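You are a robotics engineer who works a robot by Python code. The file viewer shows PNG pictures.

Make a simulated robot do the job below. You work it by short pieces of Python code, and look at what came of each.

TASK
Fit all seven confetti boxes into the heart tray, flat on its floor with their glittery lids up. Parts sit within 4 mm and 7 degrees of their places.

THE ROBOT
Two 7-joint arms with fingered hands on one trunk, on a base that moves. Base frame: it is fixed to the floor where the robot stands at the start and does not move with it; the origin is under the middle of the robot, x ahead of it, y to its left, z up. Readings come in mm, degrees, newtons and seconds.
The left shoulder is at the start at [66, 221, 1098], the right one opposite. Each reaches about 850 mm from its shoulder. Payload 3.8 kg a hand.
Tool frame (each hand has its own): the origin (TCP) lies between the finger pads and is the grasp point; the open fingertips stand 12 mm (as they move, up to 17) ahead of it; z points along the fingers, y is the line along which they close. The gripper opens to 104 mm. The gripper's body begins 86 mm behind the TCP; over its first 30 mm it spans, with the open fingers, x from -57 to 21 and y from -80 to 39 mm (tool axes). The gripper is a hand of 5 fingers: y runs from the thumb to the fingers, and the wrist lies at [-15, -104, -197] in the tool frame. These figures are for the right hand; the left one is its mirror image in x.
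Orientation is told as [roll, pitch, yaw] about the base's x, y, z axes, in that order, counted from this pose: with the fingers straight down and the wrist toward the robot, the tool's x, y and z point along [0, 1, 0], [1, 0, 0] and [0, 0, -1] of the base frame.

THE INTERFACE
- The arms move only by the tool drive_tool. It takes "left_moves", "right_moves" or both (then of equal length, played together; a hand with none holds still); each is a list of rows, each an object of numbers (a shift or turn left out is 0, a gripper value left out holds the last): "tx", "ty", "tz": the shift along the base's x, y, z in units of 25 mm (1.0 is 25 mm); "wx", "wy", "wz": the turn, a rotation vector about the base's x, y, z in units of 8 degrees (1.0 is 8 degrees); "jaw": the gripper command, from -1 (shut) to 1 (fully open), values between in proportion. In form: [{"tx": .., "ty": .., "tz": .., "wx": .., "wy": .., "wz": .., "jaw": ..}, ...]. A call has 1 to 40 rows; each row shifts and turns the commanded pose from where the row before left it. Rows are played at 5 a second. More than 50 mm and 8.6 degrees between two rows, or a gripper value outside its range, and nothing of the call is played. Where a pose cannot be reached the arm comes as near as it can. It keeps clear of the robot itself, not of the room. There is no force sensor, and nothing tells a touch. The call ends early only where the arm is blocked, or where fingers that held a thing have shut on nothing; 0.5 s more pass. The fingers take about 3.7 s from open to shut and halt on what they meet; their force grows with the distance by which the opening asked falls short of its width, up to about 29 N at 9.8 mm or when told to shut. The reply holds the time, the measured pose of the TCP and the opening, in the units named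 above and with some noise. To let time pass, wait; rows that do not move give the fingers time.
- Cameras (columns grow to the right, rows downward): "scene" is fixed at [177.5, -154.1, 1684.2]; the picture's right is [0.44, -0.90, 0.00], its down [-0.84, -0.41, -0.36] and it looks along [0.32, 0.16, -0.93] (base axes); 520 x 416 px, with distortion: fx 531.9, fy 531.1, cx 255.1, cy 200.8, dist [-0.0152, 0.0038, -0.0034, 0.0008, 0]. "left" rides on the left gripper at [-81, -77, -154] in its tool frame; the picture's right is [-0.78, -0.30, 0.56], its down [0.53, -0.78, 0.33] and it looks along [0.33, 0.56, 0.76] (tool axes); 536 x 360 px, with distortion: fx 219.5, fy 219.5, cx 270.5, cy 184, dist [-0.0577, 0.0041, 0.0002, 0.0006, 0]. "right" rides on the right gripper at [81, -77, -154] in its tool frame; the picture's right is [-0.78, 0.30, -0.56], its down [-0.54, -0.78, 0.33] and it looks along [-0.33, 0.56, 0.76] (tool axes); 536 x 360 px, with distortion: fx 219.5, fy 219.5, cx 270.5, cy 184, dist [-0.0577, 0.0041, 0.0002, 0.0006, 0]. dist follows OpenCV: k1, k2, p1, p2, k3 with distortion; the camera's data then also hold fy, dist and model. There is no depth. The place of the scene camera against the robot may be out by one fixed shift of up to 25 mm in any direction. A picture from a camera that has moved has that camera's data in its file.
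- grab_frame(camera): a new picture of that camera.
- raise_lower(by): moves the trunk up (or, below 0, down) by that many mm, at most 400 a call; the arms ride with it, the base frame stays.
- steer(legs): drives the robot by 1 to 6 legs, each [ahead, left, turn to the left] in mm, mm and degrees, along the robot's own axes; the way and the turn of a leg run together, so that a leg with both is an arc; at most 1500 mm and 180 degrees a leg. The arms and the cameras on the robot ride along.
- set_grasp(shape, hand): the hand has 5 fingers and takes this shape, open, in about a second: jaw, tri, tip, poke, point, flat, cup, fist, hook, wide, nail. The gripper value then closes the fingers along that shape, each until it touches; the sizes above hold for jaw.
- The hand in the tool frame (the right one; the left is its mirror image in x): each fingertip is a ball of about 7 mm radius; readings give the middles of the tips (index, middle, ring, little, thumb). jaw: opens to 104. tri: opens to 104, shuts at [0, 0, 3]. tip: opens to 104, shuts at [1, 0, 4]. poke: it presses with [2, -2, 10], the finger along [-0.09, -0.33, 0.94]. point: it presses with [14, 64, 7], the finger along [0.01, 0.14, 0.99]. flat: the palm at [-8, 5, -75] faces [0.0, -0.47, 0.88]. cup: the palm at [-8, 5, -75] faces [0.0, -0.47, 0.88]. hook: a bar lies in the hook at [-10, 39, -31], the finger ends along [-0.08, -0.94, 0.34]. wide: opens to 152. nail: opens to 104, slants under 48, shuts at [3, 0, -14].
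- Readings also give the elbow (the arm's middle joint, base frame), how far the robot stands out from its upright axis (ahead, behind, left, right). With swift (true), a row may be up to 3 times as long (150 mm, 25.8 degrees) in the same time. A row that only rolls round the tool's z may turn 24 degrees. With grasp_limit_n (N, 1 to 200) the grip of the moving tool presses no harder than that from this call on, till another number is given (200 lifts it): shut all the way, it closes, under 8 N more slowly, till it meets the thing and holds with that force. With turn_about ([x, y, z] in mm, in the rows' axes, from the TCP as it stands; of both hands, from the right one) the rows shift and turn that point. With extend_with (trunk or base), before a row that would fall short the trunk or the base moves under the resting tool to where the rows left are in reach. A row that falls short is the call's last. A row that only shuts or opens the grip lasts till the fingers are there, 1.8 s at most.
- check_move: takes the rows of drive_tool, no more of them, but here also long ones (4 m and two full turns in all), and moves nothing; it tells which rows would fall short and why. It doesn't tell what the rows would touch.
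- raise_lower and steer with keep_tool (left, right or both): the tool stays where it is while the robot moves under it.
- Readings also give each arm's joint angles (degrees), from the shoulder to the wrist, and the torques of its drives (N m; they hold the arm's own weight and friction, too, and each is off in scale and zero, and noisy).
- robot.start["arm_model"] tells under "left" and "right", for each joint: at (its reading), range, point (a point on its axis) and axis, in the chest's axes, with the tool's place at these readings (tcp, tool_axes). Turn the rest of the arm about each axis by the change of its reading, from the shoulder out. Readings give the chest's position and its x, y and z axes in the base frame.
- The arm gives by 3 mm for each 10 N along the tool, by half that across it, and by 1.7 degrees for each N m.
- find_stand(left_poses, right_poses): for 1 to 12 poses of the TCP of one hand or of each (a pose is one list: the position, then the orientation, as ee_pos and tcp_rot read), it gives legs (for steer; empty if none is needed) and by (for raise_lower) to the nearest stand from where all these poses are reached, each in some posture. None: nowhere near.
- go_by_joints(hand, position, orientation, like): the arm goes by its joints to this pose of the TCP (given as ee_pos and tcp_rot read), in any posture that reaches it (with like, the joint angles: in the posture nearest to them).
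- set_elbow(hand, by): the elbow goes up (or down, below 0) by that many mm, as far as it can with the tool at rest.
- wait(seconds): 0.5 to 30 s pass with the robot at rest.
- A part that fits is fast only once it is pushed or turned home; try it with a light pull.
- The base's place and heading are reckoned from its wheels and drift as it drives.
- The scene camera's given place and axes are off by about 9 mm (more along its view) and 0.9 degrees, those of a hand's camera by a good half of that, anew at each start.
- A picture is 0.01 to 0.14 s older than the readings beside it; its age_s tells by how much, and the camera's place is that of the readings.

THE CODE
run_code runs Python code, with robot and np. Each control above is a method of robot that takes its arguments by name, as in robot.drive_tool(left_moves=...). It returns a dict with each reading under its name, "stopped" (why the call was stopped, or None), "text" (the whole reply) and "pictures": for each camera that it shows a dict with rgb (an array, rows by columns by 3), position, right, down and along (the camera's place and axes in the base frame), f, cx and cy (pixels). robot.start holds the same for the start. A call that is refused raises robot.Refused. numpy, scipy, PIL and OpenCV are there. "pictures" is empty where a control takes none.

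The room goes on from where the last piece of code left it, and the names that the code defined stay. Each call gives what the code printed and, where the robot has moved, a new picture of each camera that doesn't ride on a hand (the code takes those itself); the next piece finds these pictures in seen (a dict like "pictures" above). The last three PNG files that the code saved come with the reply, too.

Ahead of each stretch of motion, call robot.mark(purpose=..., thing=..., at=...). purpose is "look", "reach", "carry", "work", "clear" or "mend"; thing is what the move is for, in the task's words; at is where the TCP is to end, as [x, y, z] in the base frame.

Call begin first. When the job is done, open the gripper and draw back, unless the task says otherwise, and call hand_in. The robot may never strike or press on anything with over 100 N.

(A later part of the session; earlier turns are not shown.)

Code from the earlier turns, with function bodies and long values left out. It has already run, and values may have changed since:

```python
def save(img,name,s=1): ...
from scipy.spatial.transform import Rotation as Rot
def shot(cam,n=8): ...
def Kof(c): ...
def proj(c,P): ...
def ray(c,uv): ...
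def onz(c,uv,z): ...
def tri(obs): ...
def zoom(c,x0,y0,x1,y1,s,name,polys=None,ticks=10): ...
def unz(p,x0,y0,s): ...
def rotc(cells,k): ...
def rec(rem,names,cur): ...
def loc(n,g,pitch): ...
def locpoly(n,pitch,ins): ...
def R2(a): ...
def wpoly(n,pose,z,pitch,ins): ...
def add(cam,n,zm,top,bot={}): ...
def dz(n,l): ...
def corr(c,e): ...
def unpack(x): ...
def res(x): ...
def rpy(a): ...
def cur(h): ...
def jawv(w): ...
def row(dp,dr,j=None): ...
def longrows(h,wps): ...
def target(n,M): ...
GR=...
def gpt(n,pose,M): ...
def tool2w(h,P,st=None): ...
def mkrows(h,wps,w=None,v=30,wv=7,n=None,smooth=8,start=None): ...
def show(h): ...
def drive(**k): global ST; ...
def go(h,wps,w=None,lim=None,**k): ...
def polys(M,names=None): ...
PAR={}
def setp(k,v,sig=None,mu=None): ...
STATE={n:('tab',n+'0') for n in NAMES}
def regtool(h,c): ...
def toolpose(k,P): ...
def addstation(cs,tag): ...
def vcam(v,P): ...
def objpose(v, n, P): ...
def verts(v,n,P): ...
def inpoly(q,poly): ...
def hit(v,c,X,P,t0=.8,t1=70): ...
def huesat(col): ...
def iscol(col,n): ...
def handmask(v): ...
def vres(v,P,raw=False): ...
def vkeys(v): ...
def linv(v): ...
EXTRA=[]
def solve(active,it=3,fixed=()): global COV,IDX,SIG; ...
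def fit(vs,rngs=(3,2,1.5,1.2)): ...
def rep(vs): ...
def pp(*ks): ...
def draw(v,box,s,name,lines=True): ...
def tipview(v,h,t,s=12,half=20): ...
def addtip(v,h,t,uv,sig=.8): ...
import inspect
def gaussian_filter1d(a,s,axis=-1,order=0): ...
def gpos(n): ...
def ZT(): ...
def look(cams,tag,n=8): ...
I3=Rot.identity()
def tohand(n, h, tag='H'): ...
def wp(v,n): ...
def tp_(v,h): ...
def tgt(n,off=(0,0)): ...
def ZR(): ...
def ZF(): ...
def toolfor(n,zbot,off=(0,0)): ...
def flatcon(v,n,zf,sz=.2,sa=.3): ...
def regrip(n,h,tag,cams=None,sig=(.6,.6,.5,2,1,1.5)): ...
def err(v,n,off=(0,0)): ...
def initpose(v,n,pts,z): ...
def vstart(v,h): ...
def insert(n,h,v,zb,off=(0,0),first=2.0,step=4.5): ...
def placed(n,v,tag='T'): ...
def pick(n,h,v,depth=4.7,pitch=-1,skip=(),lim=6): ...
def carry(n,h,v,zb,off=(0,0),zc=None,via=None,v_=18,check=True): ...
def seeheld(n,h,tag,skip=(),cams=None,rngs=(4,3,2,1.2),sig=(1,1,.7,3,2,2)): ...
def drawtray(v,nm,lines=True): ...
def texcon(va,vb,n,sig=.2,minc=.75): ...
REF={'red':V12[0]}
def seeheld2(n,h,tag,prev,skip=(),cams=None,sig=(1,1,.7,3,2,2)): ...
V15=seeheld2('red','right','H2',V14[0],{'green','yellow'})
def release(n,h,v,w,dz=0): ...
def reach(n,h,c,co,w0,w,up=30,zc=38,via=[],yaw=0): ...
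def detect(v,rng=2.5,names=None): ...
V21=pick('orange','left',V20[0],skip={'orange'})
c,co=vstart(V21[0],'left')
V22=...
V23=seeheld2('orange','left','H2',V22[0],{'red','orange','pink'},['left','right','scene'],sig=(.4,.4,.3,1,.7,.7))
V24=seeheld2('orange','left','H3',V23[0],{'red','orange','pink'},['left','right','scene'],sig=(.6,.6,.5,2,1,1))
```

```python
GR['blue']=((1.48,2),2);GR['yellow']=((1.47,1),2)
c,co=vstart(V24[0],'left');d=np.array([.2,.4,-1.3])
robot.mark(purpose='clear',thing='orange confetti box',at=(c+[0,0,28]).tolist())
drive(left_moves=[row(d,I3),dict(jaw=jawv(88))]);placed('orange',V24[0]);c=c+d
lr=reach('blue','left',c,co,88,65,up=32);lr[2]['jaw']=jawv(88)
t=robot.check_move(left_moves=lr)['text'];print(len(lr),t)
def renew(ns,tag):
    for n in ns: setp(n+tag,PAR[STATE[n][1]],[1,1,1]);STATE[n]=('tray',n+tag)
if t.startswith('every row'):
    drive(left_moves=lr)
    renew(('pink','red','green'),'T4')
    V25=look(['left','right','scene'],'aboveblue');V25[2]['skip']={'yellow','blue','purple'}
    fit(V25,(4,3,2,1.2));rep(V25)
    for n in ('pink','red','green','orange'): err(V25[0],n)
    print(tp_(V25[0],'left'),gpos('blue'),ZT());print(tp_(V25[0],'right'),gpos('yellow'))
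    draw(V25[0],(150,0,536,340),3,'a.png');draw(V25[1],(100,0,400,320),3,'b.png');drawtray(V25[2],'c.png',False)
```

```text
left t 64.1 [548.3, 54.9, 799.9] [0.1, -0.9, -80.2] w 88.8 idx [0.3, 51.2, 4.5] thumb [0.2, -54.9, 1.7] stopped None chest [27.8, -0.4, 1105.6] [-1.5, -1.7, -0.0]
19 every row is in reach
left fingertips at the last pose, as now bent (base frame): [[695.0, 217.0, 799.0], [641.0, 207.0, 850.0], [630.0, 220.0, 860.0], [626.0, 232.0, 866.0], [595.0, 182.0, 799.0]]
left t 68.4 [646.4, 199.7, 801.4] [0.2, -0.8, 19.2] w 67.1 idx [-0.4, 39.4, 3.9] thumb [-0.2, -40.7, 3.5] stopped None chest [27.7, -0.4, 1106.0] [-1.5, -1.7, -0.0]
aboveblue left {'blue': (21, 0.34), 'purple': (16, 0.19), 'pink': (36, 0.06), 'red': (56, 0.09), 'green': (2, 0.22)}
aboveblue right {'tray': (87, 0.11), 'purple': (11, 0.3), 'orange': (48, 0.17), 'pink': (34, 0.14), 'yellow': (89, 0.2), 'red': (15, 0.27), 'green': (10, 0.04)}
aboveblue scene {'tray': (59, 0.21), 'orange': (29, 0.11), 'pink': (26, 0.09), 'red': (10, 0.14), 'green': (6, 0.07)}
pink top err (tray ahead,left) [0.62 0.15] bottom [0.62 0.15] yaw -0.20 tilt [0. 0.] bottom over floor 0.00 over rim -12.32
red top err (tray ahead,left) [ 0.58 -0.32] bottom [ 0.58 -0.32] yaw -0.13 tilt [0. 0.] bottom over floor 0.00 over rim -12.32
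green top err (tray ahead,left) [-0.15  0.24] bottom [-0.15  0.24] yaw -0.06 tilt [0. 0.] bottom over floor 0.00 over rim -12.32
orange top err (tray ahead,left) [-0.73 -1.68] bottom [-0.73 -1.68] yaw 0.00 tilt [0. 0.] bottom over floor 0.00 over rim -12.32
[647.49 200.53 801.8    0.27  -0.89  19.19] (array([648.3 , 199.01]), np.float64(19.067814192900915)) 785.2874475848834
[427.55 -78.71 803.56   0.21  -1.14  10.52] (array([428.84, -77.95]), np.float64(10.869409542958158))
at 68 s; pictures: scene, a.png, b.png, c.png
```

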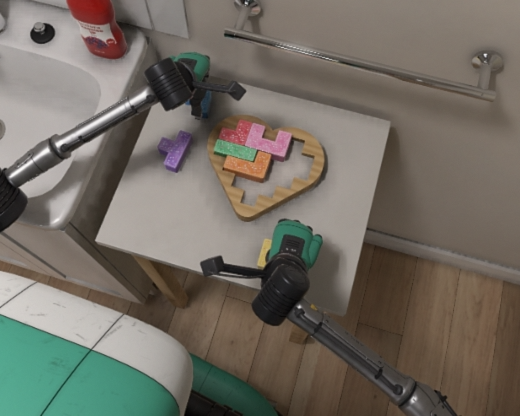

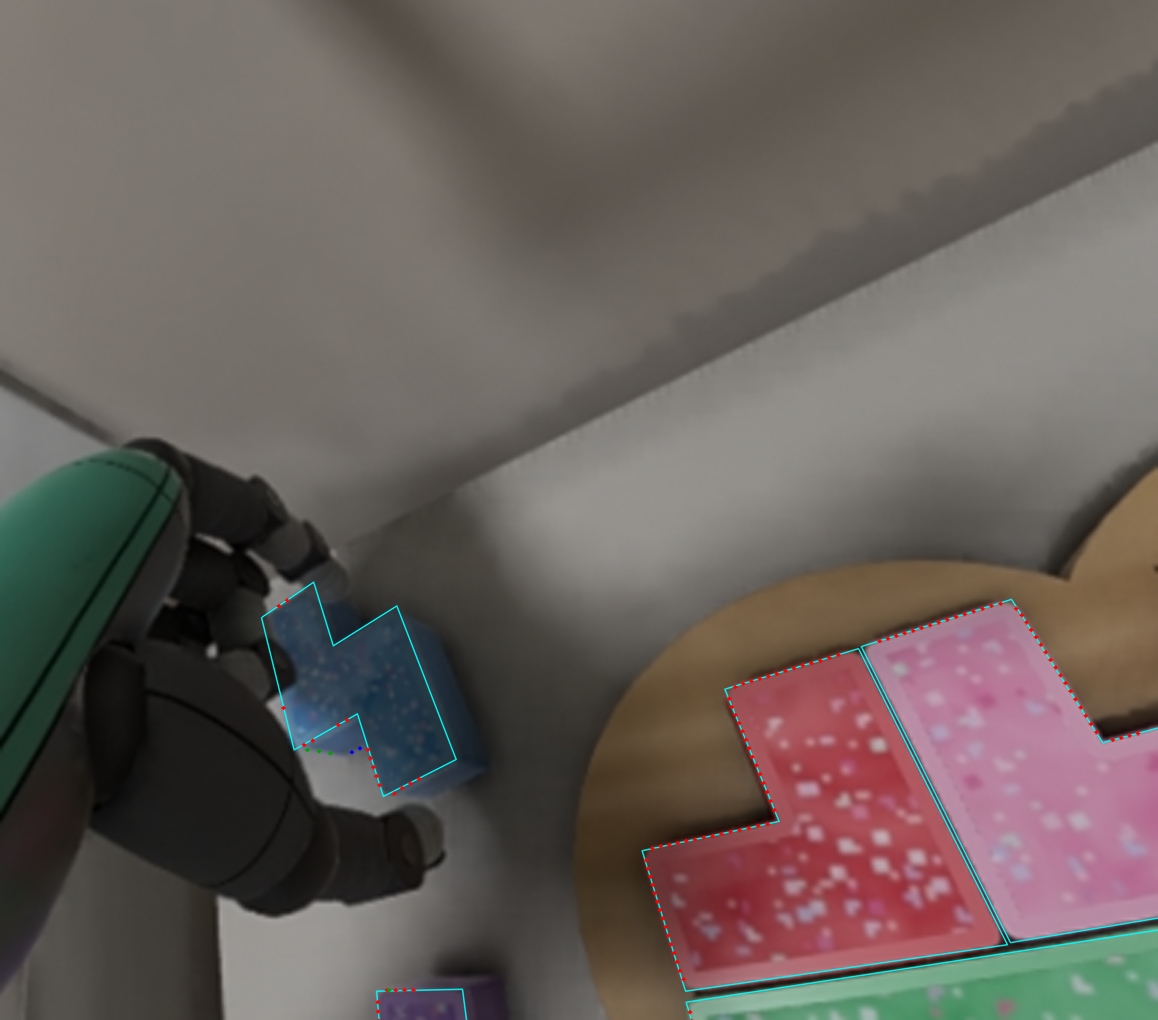

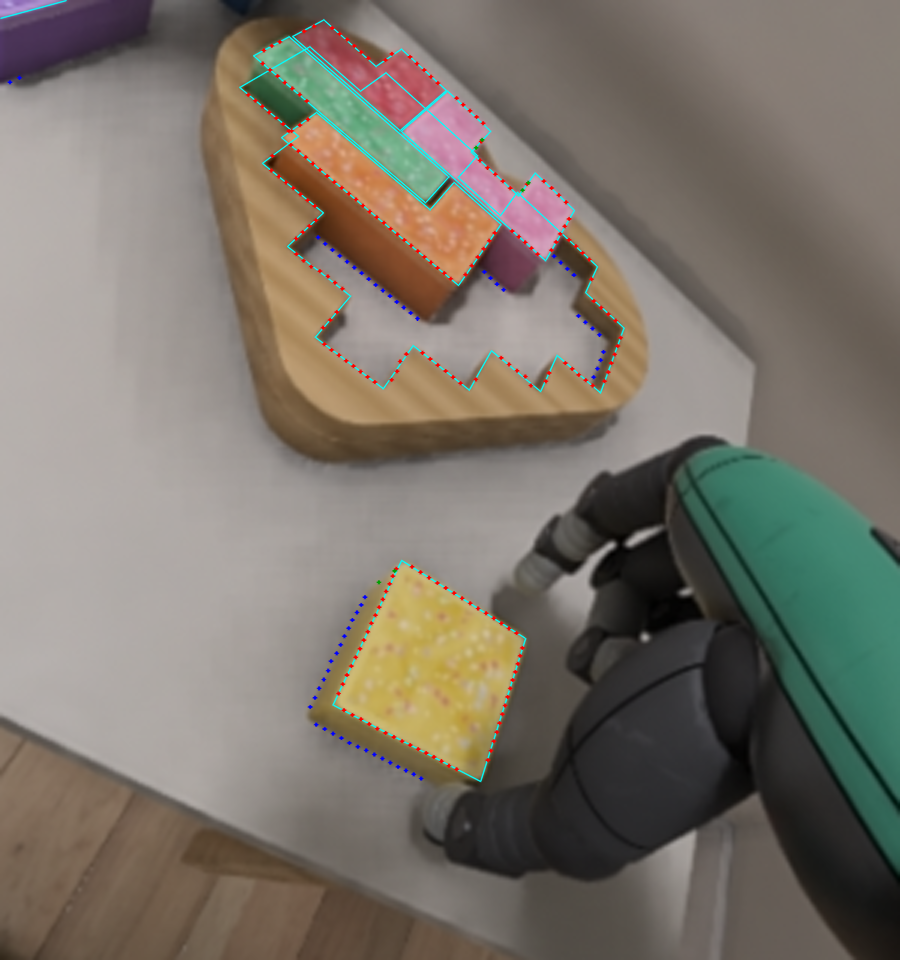

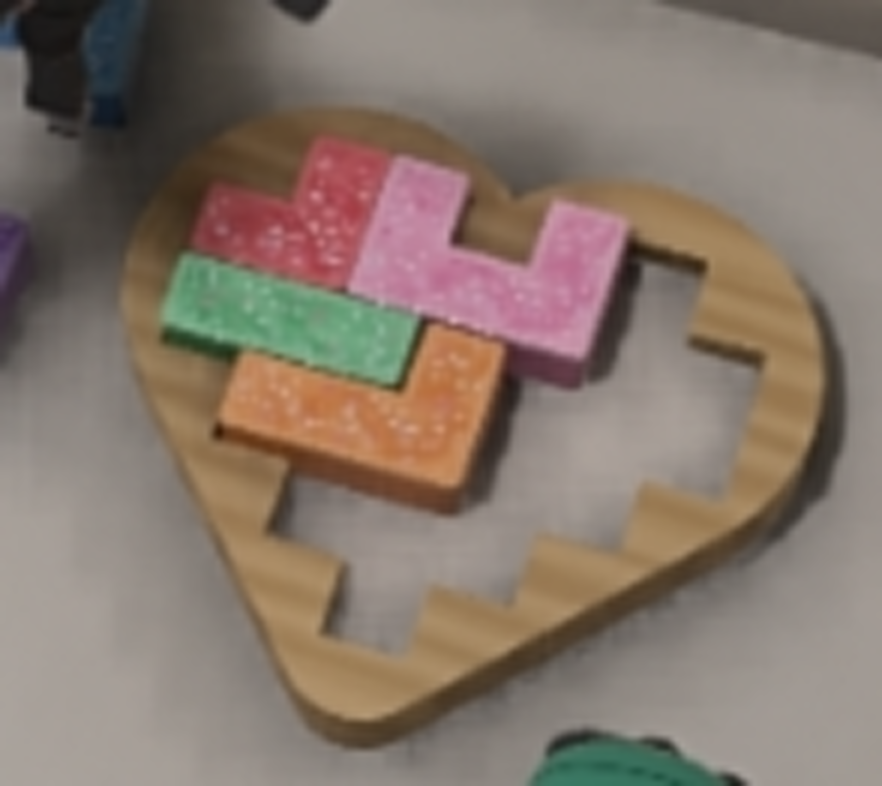

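```python
REF['yellow']=V25[1]
V26=pick('yellow','right',V25[1],skip={'red','green'})
texcon(V25[1],V26[0],'yellow');flatcon(V26[0],'yellow',ZT,.3,.6);solve(V26);pp('yellowG');print(wp(V26[0],'yellow'))
```

```text
right t 71.1 [428.8, -78.0, 781.4] [0.3, -1.2, 11.2] w 45.5 idx [-0.7, 28.5, 4.0] thumb [0.6, -32.8, 3.3] stopped None chest [27.8, -0.4, 1106.0] [-1.5, -1.7, -0.0]
yellowG right {'tray': (94, 0.1), 'purple': (3, 0.26), 'orange': (51, 0.16), 'pink': (35, 0.2), 'yellow': (71, 0.12)}
yellowG [-1.   12.23  4.78 -0.14  1.75 -0.27] +- [0.27 0.23 0.52 0.37 0.4  0.27]
piece [424.83 -66.06 786.23   0.09   0.69  10.76] was [426.54 -65.92  10.87] tool [428.24 -77.84 781.42   0.23  -1.06  11.02] 785.2013560063949
tex aboveblue yellowG right 33 shift [ 0.   -0.03] [0.06 0.07]
yellowG [-0.7  11.97  4.22 -0.3   1.4  -0.26] +- [0.2  0.18 0.39 0.23 0.24 0.14]
[425.28 -66.23 785.53  -0.07   0.31  10.76]
at 71 s; pictures: scene, a.png
```

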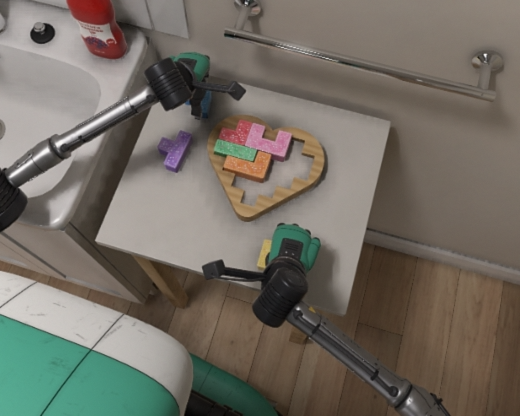

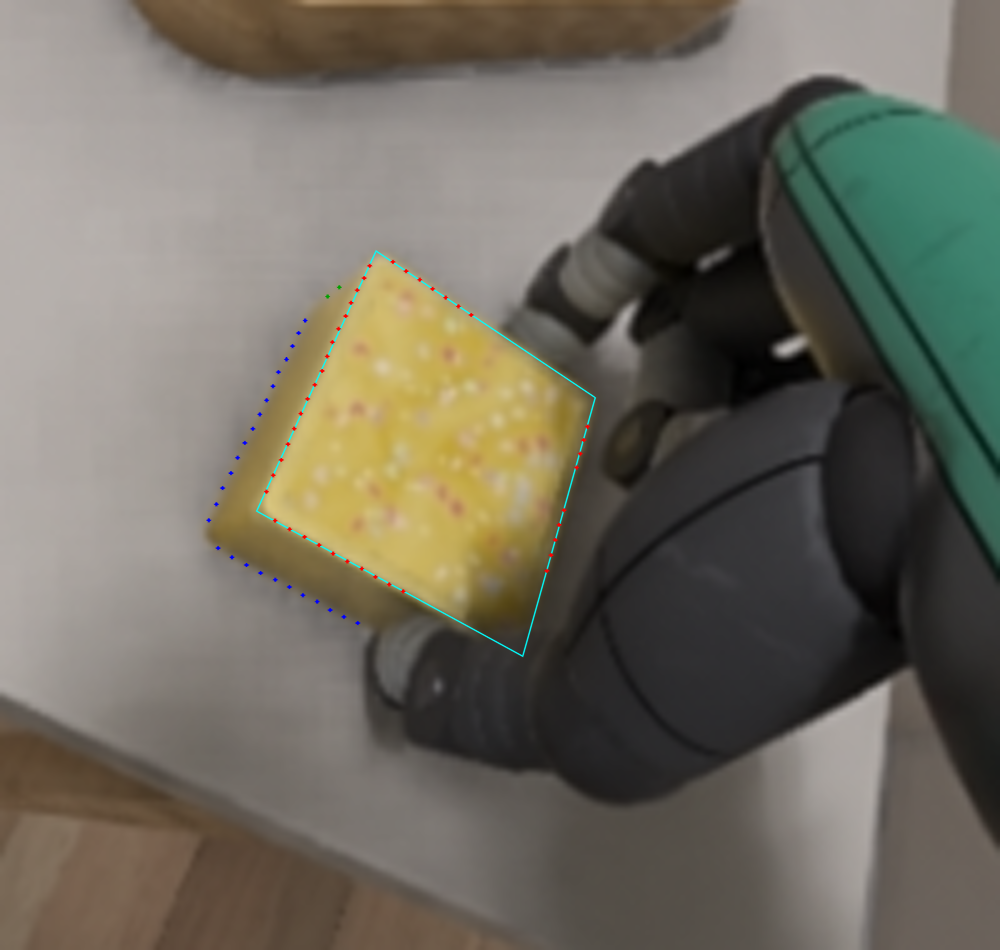

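```python
if carry('yellow','right',V26[0],ZR()+4,(-3,-5.5),zc=ZF()+30,v_=15):
    V27=seeheld2('yellow','right','H1',V26[0],{'blue'},['right','left'])
```

```text
18 every row is in reach
right t 75.1 [575.7, -23.4, 815.3] [0.4, -1.5, 9.1] w 44.9 idx [-0.7, 28.5, 4.0] thumb [0.6, -32.8, 3.3] stopped None chest [28.5, -0.6, 1106.5] [-1.5, -1.7, -0.0]
tex yellowG yellowH1 right 36 shift [0.01 0.21] [0.08 0.07]
code26:9: RuntimeWarning: invalid value encountered in cast
  ui=np.clip(np.round(u).astype(int),0,[L.shape[1]-1,L.shape[0]-1])
tex aboveblue yellowH1 left too few 0
yellowH1 right {'tray': (131, 0.13), 'purple': (43, 0.1), 'orange': (80, 0.18), 'pink': (42, 0.07), 'yellow': (53, 0.15), 'red': (28, 0.13), 'green': (19, 0.05)}
yellowH1 left {'purple': (17, 0.15), 'pink': (36, 0.06), 'red': (55, 0.09)}
yellowG [-0.72 11.86  4.19 -0.31  1.34 -0.27] +- [0.19 0.18 0.38 0.21 0.23 0.13]
yellowH1 [-0.7  12.15  3.63 -2.13  1.33 -0.43] +- [0.23 0.21 0.47 0.31 0.34 0.16]
yellow top err (tray ahead,left) [-2.11 -4.56] bottom [-2.12 -5.37] yaw -0.37 tilt [-1.8  -0.01] bottom over floor 15.21 over rim 2.88
tool [574.07 -23.42 814.97   0.32  -1.34   9.1 ]
at 75 s; pictures: scene, a.png, b.png
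```

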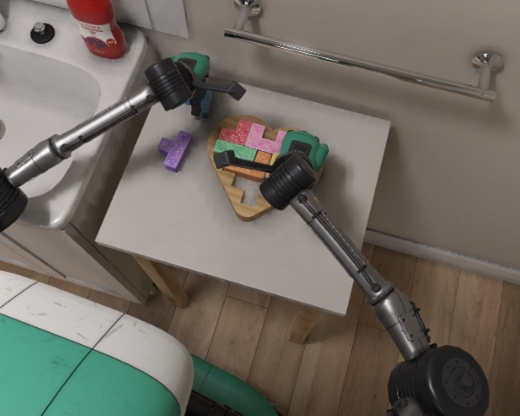

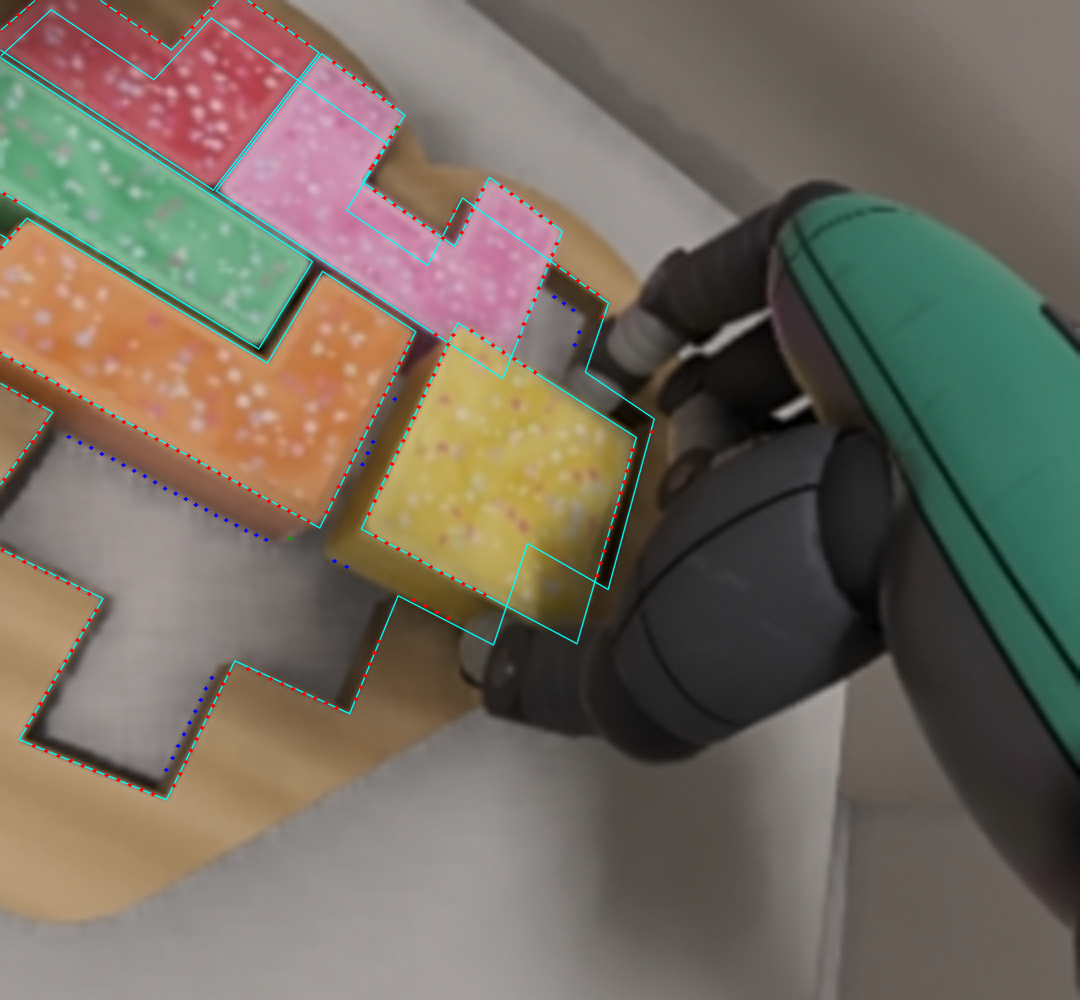

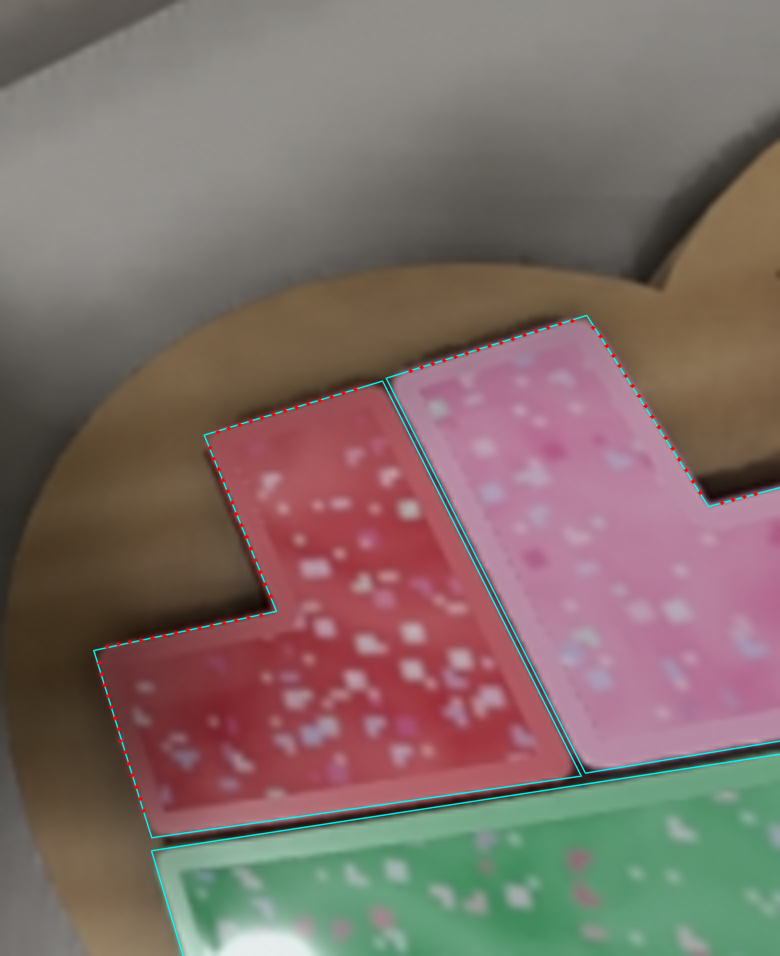

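```python
def shift(n,h,v,zb,off,k=2):
    c,co=vstart(v,h);p,o=toolfor(n,zb,off);rv=(rpy(o)*rpy(co).inv()).as_rotvec();print('delta',p-c,o-co)
    w=np.arange(k,0,-1.);w/=w.sum()
    drive(**{h+'_moves':[row((p-c)*a,Rot.from_rotvec(rv*a)) for a in w]})
err(V27[0],'orange')
shift('yellow','right',V27[0],ZR()+2.3,(-.2,1.3))
renew(('orange',),'T5')
V28=seeheld2('yellow','right','H2',V27[0],{'blue'},['right'])
texcon(V27[0],V28[0],'orange');solve(V28);err(V28[0],'orange');err(V28[0],'yellow')
```

```text
orange top err (tray ahead,left) [-0.62 -1.6 ] bottom [-0.62 -1.6 ] yaw 0.01 tilt [0. 0.] bottom over floor 0.00 over rim -12.33
delta [ 1.03  6.22 -0.94] [ 1.81 -0.01  0.33]
right t 75.9 [575.4, -17.9, 814.9] [1.8, -1.4, 9.6] w 44.9 idx [-0.7, 28.5, 4.0] thumb [0.6, -32.8, 3.3] stopped None chest [28.4, -0.6, 1106.5] [-1.5, -1.7, -0.0]
tex yellowH1 yellowH2 right 35 shift [0.01 0.08] [0.05 0.04]
yellowH2 right {'tray': (125, 0.12), 'purple': (49, 0.09), 'orange': (62, 0.11), 'pink': (40, 0.08), 'yellow': (52, 0.1), 'red': (28, 0.09), 'green': (18, 0.09)}
yellowH1 [-0.66 12.11  3.62 -2.12  1.28 -0.41] +- [0.22 0.2  0.45 0.28 0.3  0.14]
yellowH2 [-0.76 12.19  3.73 -2.54  1.52 -0.49] +- [0.25 0.22 0.5  0.34 0.36 0.17]
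yellow top err (tray ahead,left) [-0.02  0.54] bottom [-0.13  0.24] yaw 0.06 tilt [-0.66  0.25] bottom over floor 15.14 over rim 2.81
tool [575.47 -17.93 814.48   1.87  -1.29   9.56]
tex yellowH1 yellowH2 right 35 shift [-0.07 -0.  ] [0.03 0.04]
orange top err (tray ahead,left) [-0.55 -0.66] bottom [-0.55 -0.66] yaw 0.19 tilt [0. 0.] bottom over floor 0.00 over rim -12.33
yellow top err (tray ahead,left) [-0.03  0.55] bottom [-0.14  0.24] yaw 0.06 tilt [-0.66  0.25] bottom over floor 15.17 over rim 2.84
at 76 s; pictures: scene, a.png
```

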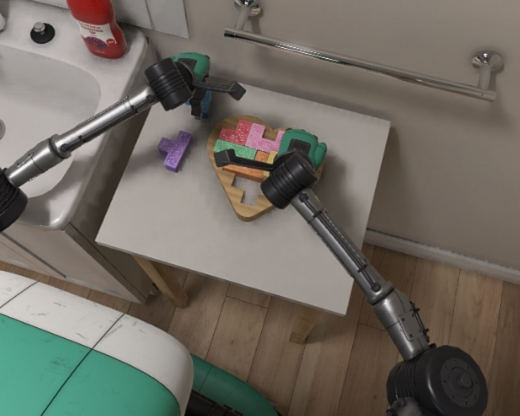

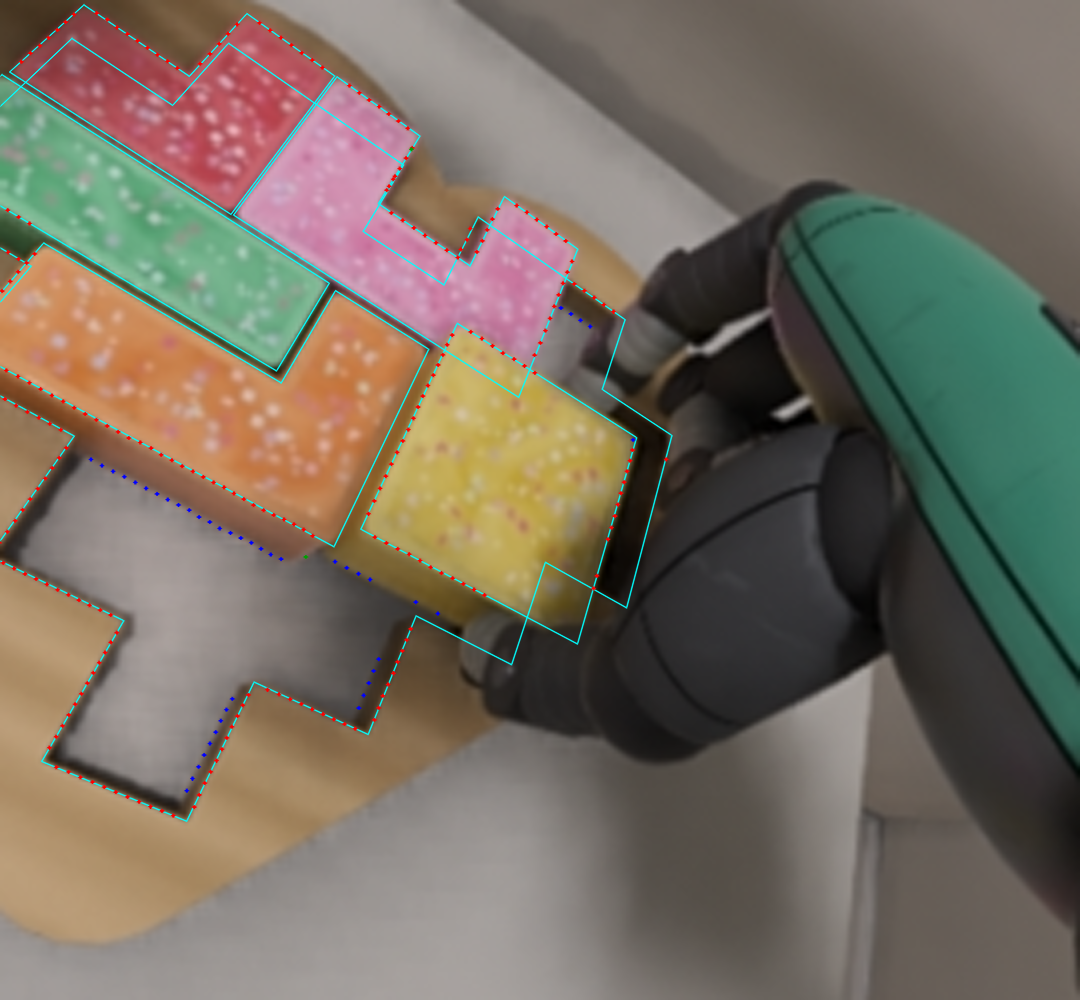

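```python
drive(right_moves=[row([-.1,0,-2.5],rpy([.5,0,0]))]+[row([0,0,-d],I3) for d in (4,4,2.5)])
V29=seeheld2('yellow','right','H3',V28[0],{'blue'},['right'])
```

```text
right t 77.0 [575.5, -16.8, 802.6] [2.6, -1.6, 9.6] w 44.9 idx [-0.7, 28.5, 4.0] thumb [0.6, -32.8, 3.3] stopped None chest [28.0, -0.6, 1106.6] [-1.5, -1.7, -0.0]
tex yellowH2 yellowH3 right 37 shift [0.08 0.09] [0.05 0.06]
yellowH3 right {'tray': (120, 0.14), 'purple': (46, 0.07), 'orange': (55, 0.11), 'pink': (44, 0.07), 'yellow': (24, 0.08), 'red': (28, 0.15), 'green': (18, 0.04)}
yellowH2 [-0.74 12.22  3.8  -2.51  1.53 -0.49] +- [0.24 0.21 0.49 0.32 0.34 0.16]
yellowH3 [-0.87 12.25  4.   -2.27  1.72 -0.6 ] +- [0.28 0.25 0.57 0.38 0.44 0.2 ]
yellow top err (tray ahead,left) [-0.37  0.81] bottom [-0.42  0.92] yaw -0.03 tilt [0.24 0.12] bottom over floor 3.25 over rim -9.08
tool [575.21 -17.68 802.18   2.49  -1.63   9.55]
at 77 s; pictures: scene, a.png
```

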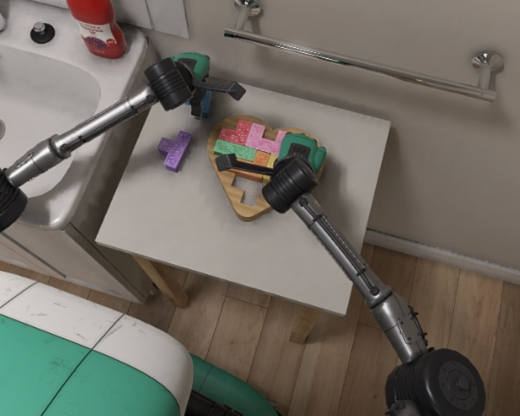

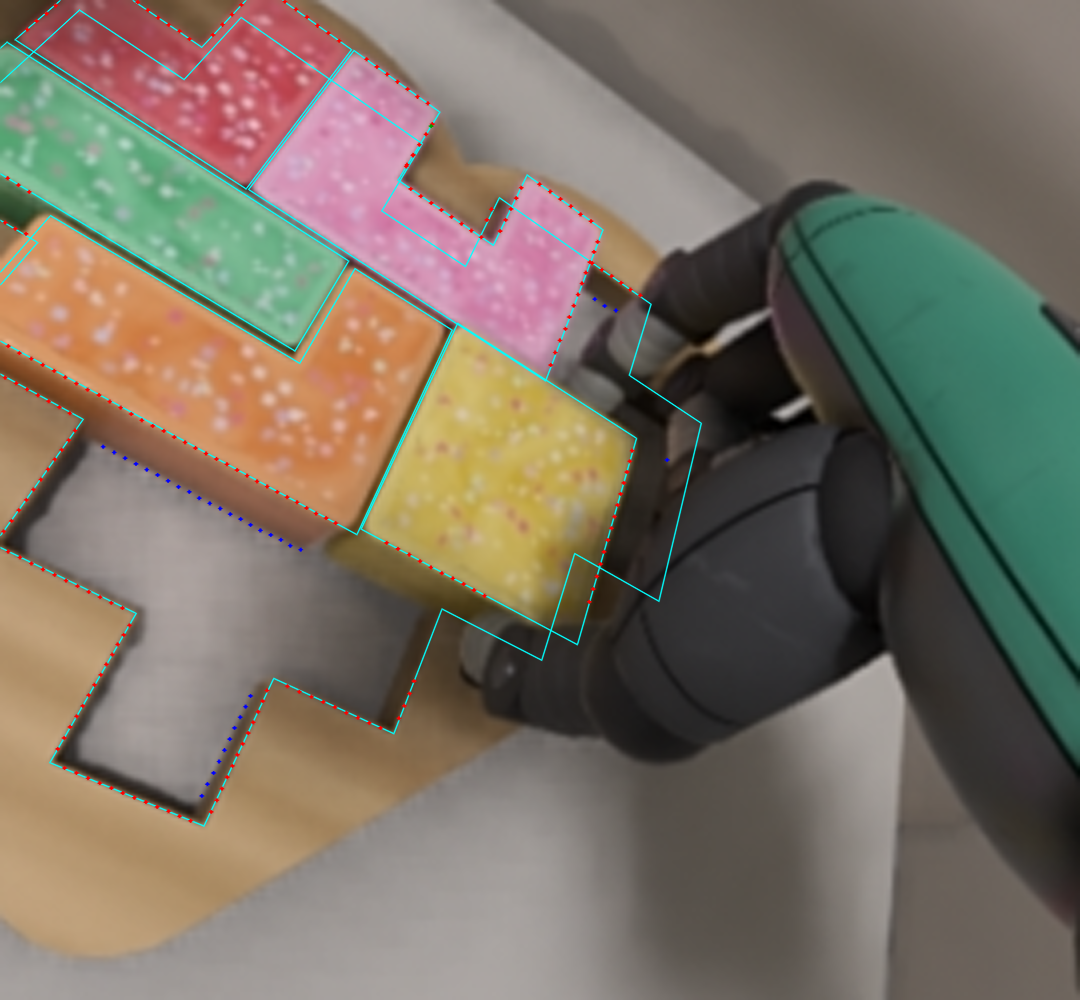

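```python
c,co=vstart(V29[0],'right');d=np.array([-.6,-.2,-1.5])
robot.mark(purpose='clear',thing='yellow confetti box',at=[400,-130,835])
drive(right_moves=[row(d,I3),dict(jaw=jawv(61))]);placed('yellow',V29[0]);c=c+d
rr=mkrows('right',[(c+[0,0,32],co),([400,-130,835],[0,-1,8])],w=91,v=24,smooth=6,start=(c,co))
for a in rr[:3]: a['jaw']=jawv(61)
drive(right_moves=rr)
renew(('pink','red','green','orange'),'T6')
V30=look(['left','right','scene'],'aboveblue2');V30[2]['skip']={'blue','purple'}
REF['blue']=V15[0]
fit(V30,(4,3,2,1.2));texcon(V15[0],V30[0],'blue');solve(V30);rep(V30)
for n in ('pink','red','green','orange','yellow'): err(V30[0],n)
print(tp_(V30[0],'left'),gpos('blue'),ZT())
draw(V30[0],(190,150,340,300),7,'a.png');drawtray(V30[1],'b.png');drawtray(V30[2],'c.png',False)
```

```text
right t 78.7 [574.2, -17.0, 802.6] [2.6, -1.6, 9.6] w 65.9 idx [0.2, 38.7, 4.0] thumb [-0.1, -43.1, 2.7] stopped None chest [28.2, -0.5, 1106.5] [-1.5, -1.7, -0.0]
right t 81.6 [404.0, -128.3, 834.8] [0.1, -0.9, 8.5] w 93.5 idx [0.0, 52.1, 4.4] thumb [-0.1, -53.6, 3.3] stopped None chest [28.3, -0.6, 1106.8] [-1.5, -1.7, -0.0]
tex redH2 aboveblue2 left 20 shift [-0.48  0.25] [0.12 0.05]
aboveblue2 left {'blue': (20, 0.29), 'purple': (18, 0.17), 'pink': (36, 0.05), 'red': (56, 0.09)}
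aboveblue2 right {'tray': (78, 0.13), 'purple': (5, 0.12), 'orange': (38, 0.14), 'pink': (22, 0.18), 'yellow': (29, 0.05), 'red': (4, 0.25), 'green': (7, 0.08)}
aboveblue2 scene {'tray': (52, 0.17), 'orange': (22, 0.14), 'pink': (21, 0.12), 'yellow': (21, 0.12), 'red': (10, 0.26), 'green': (5, 0.03)}
pink top err (tray ahead,left) [ 0.92 -0.  ] bottom [ 0.92 -0.  ] yaw -0.16 tilt [0. 0.] bottom over floor 0.00 over rim -12.33
red top err (tray ahead,left) [ 0.89 -0.39] bottom [ 0.89 -0.39] yaw -0.20 tilt [0. 0.] bottom over floor 0.00 over rim -12.33
green top err (tray ahead,left) [0.1  0.32] bottom [0.1  0.32] yaw 0.13 tilt [0. 0.] bottom over floor 0.00 over rim -12.33
orange top err (tray ahead,left) [-0.65  0.55] bottom [-0.65  0.55] yaw 0.19 tilt [0. 0.] bottom over floor 0.00 over rim -12.33
yellow top err (tray ahead,left) [0.97 0.43] bottom [0.97 0.43] yaw 0.75 tilt [0. 0.] bottom over floor 0.00 over rim -12.33
[647.71 200.51 801.58   0.29  -0.88  19.17] (array([648.25, 198.85]), np.float64(19.049001654339307)) 785.2356988925808
at 82 s; pictures: scene, a.png, b.png, c.png
```

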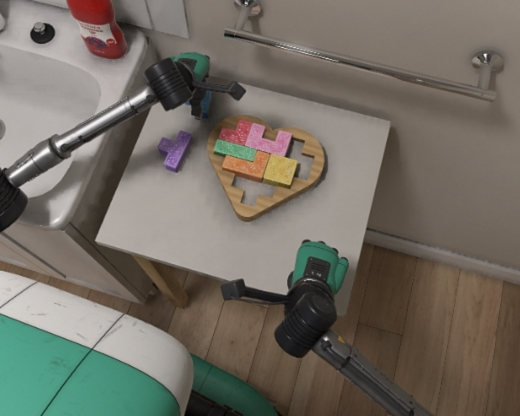

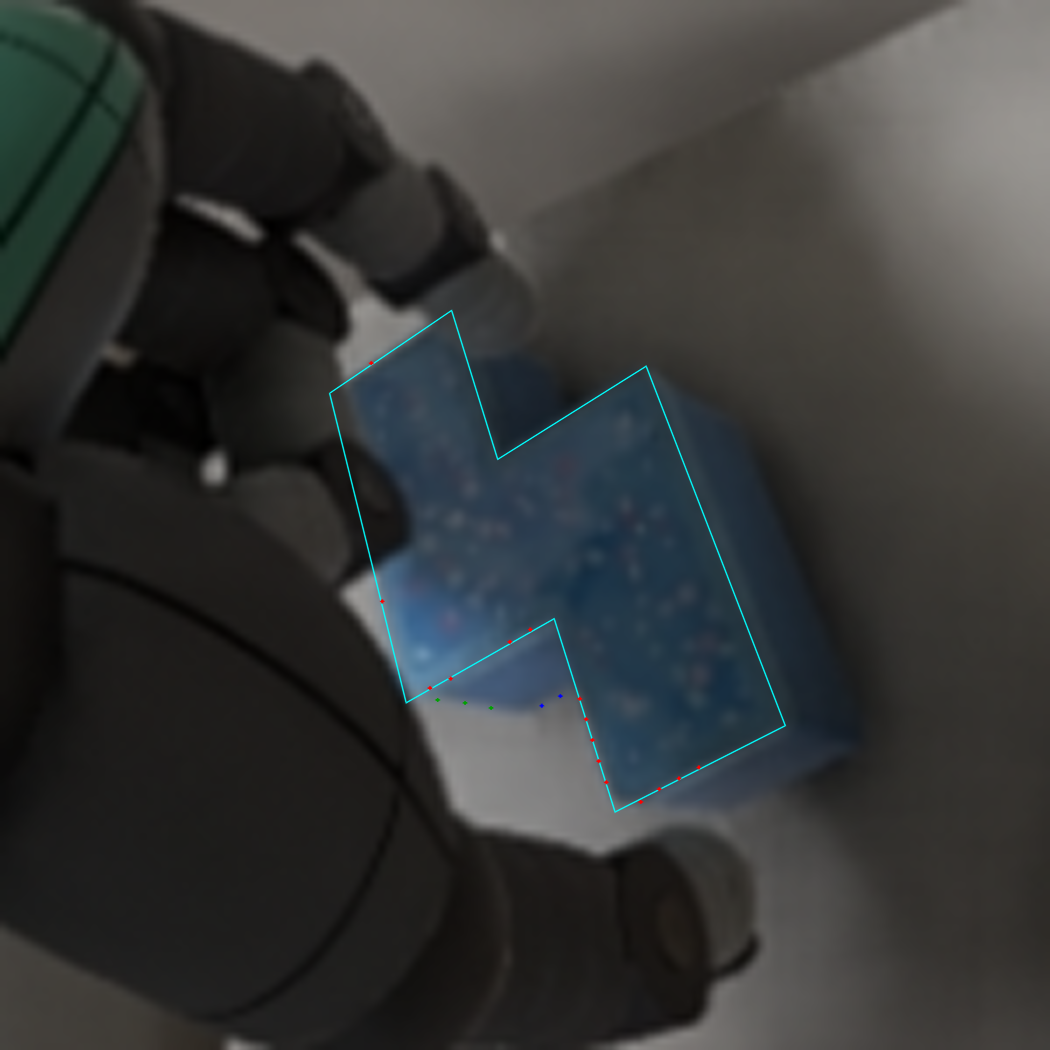

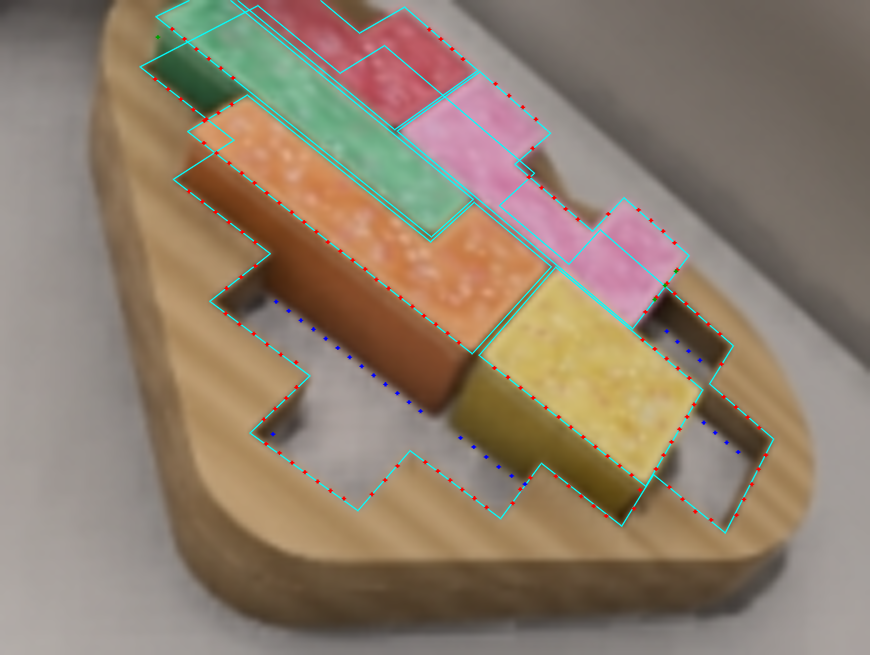

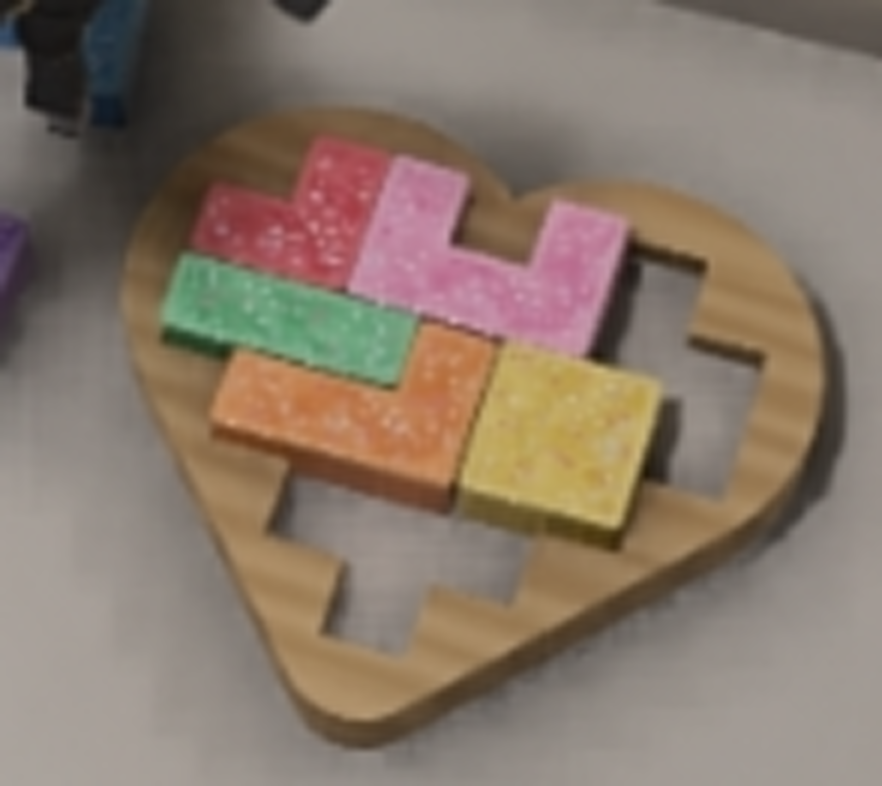

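```python
g,y=gpos('blue');robot.mark(purpose='reach',thing='blue confetti box',at=[*g.tolist(),ZT()-5])
V31=pick('blue','left',V30[0],depth=5.0,skip={'blue'})
texcon(V30[0],V31[0],'blue');solve(V31);texcon(V15[0],V31[0],'blue');flatcon(V31[0],'blue',ZT,.3,.6);solve(V31);pp('blueG');print(wp(V31[0],'blue'));draw(V31[0],(190,150,340,300),7,'a.png')
```

```text
left t 84.4 [648.5, 198.5, 780.3] [-0.1, -0.9, 19.1] w 46.6 idx [0.4, 29.3, 3.4] thumb [-0.4, -32.5, 3.2] stopped None chest [28.2, -0.6, 1106.8] [-1.5, -1.7, -0.0]
blueG left {'purple': (11, 0.46), 'pink': (37, 0.05), 'red': (64, 0.13), 'green': (2, 0.07)}
blueG [12.92 12.3   6.02  0.19  1.01 -0.07] +- [3. 3. 1. 2. 2. 3.]
piece [656.34 214.96 786.48  -0.01   0.06  19.07] was [656.53 214.96  19.05] tool [648.27 199.11 780.29  -0.2   -0.95  19.14] 785.1872666894936
tex aboveblue2 blueG left 10 shift [-2.   -0.01] [0.1  0.13]
tex redH2 blueG left 9 shift [ 1.17 -0.39] [0.11 0.06]
blueG [12.24 12.52  4.92  0.13  1.15 -0.68] +- [0.3  0.28 0.43 0.53 0.54 0.48]
[655.66 214.95 785.35  -0.06   0.2   18.46]
at 84 s; pictures: scene, a.png
```

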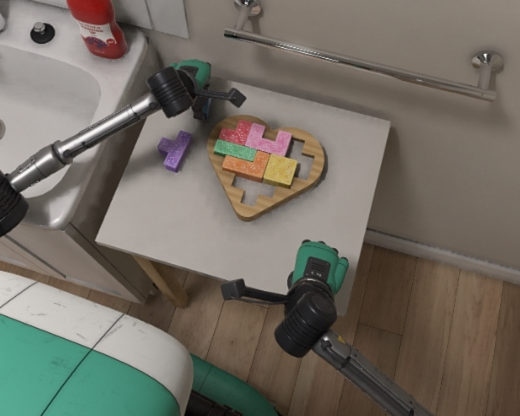

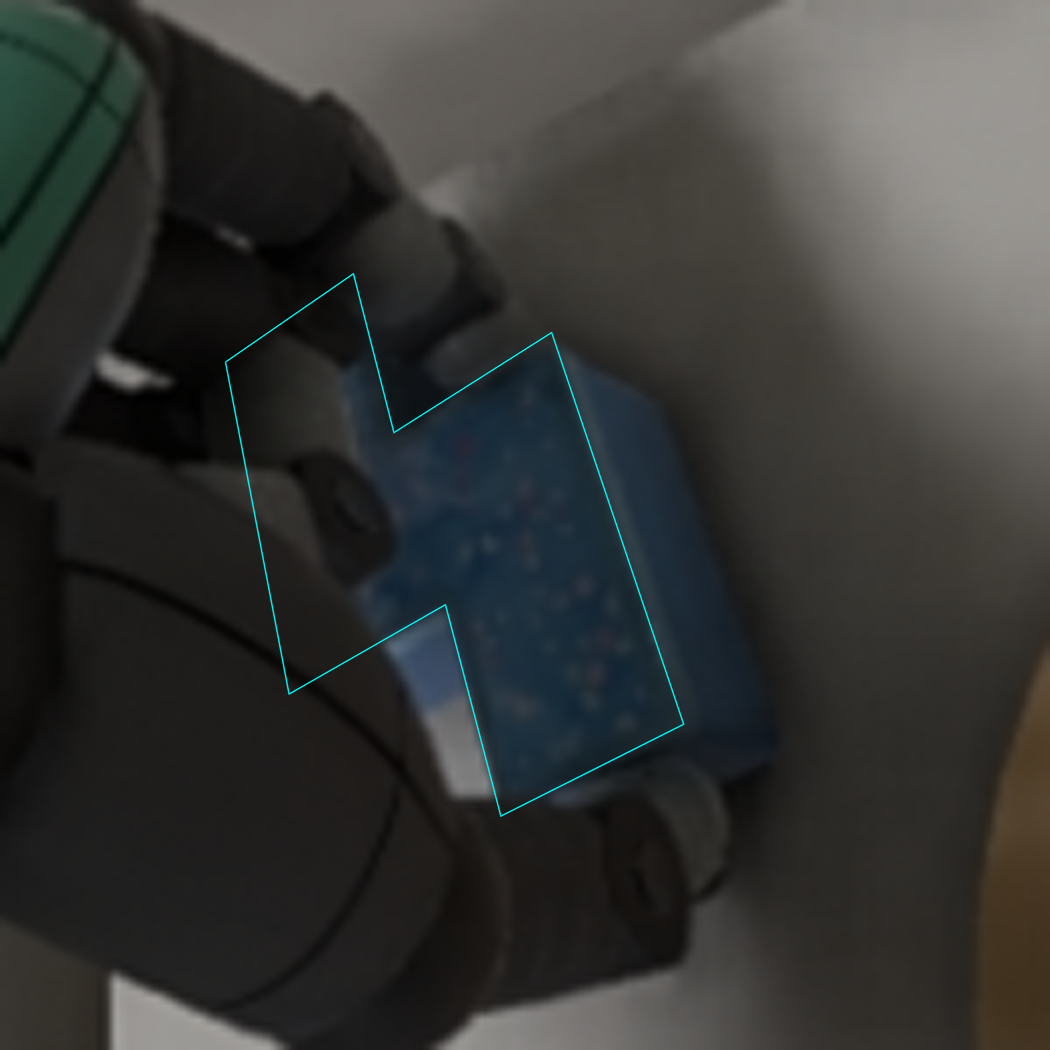

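```python
src=inspect.getsource(solve).replace('def solve(active,it=3,fixed=())','def solve(active,it=5,fixed=())').replace('d=-COV@b','d=-COV@b*(.55 if it>2 and _<2 else 1)');exec(src,globals())
solve(V31);pp('blueG');print(wp(V31[0],'blue'));print([np.round(np.sqrt(np.mean(f(PAR)**2)),1) for k,f in EXTRA[-5:]])
c,co=vstart(V31[0],'left')
if carry('blue','left',V31[0],ZR()+5,(4.5,-5),zc=ZF()+38,via=[([c[0]-3,c[1],812],co),([620,190,837],co)],v_=18):
    V32=seeheld2('blue','left','H1',V31[0],{'red','green'},['left','right','scene'])
```

```text
blueG [11.54 12.79  4.9   0.12  1.2  -0.66] +- [0.26 0.26 0.42 0.51 0.45 0.33]
[654.91 214.98 785.32  -0.07   0.24  18.48]
[np.float64(0.2), np.float64(0.5), np.float64(0.4), np.float64(0.4), np.float64(0.2)]
22 every row is in reach
left t 89.2 [612.4, -47.8, 815.5] [-0.2, -1.4, 9.5] w 46.1 idx [0.4, 29.3, 3.4] thumb [-0.4, -32.5, 3.2] stopped None chest [27.6, 0.7, 1106.6] [-1.5, -1.7, -0.0]
tex blueG blueH1 left 9 shift [0.48 0.23] [0.05 0.07]
tex redH2 blueH1 right too few 2
tex redH2 blueH1 scene too few 0
blueH1 left {'tray': (27, 0.39), 'blue': (26, 0.28), 'orange': (25, 0.26), 'yellow': (20, 0.29)}
blueH1 right {'tray': (55, 0.17), 'blue': (16, 0.23), 'purple': (6, 0.05), 'orange': (38, 0.09), 'pink': (22, 0.2), 'yellow': (29, 0.07)}
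blueH1 scene {'tray': (13, 0.27), 'purple': (32, 0.13), 'orange': (4, 0.18), 'pink': (10, 0.1), 'yellow': (6, 0.2)}
blueG [11.37 12.64  4.95  0.08  1.19 -0.67] +- [0.25 0.24 0.41 0.49 0.42 0.3 ]
blueH1 [11.12 12.72  5.   -1.97  1.29 -0.5 ] +- [0.33 0.27 0.5  0.61 0.46 0.38]
blue top err (tray ahead,left) [ 4.64 -5.86] bottom [ 4.7 -6.8] yaw 0.05 tilt [-2.07 -0.12] bottom over floor 17.17 over rim 4.82
tool [612.21 -45.68 815.42  -0.11  -1.41   9.62]
at 89 s; pictures: scene, a.png, b.png, c.png
```

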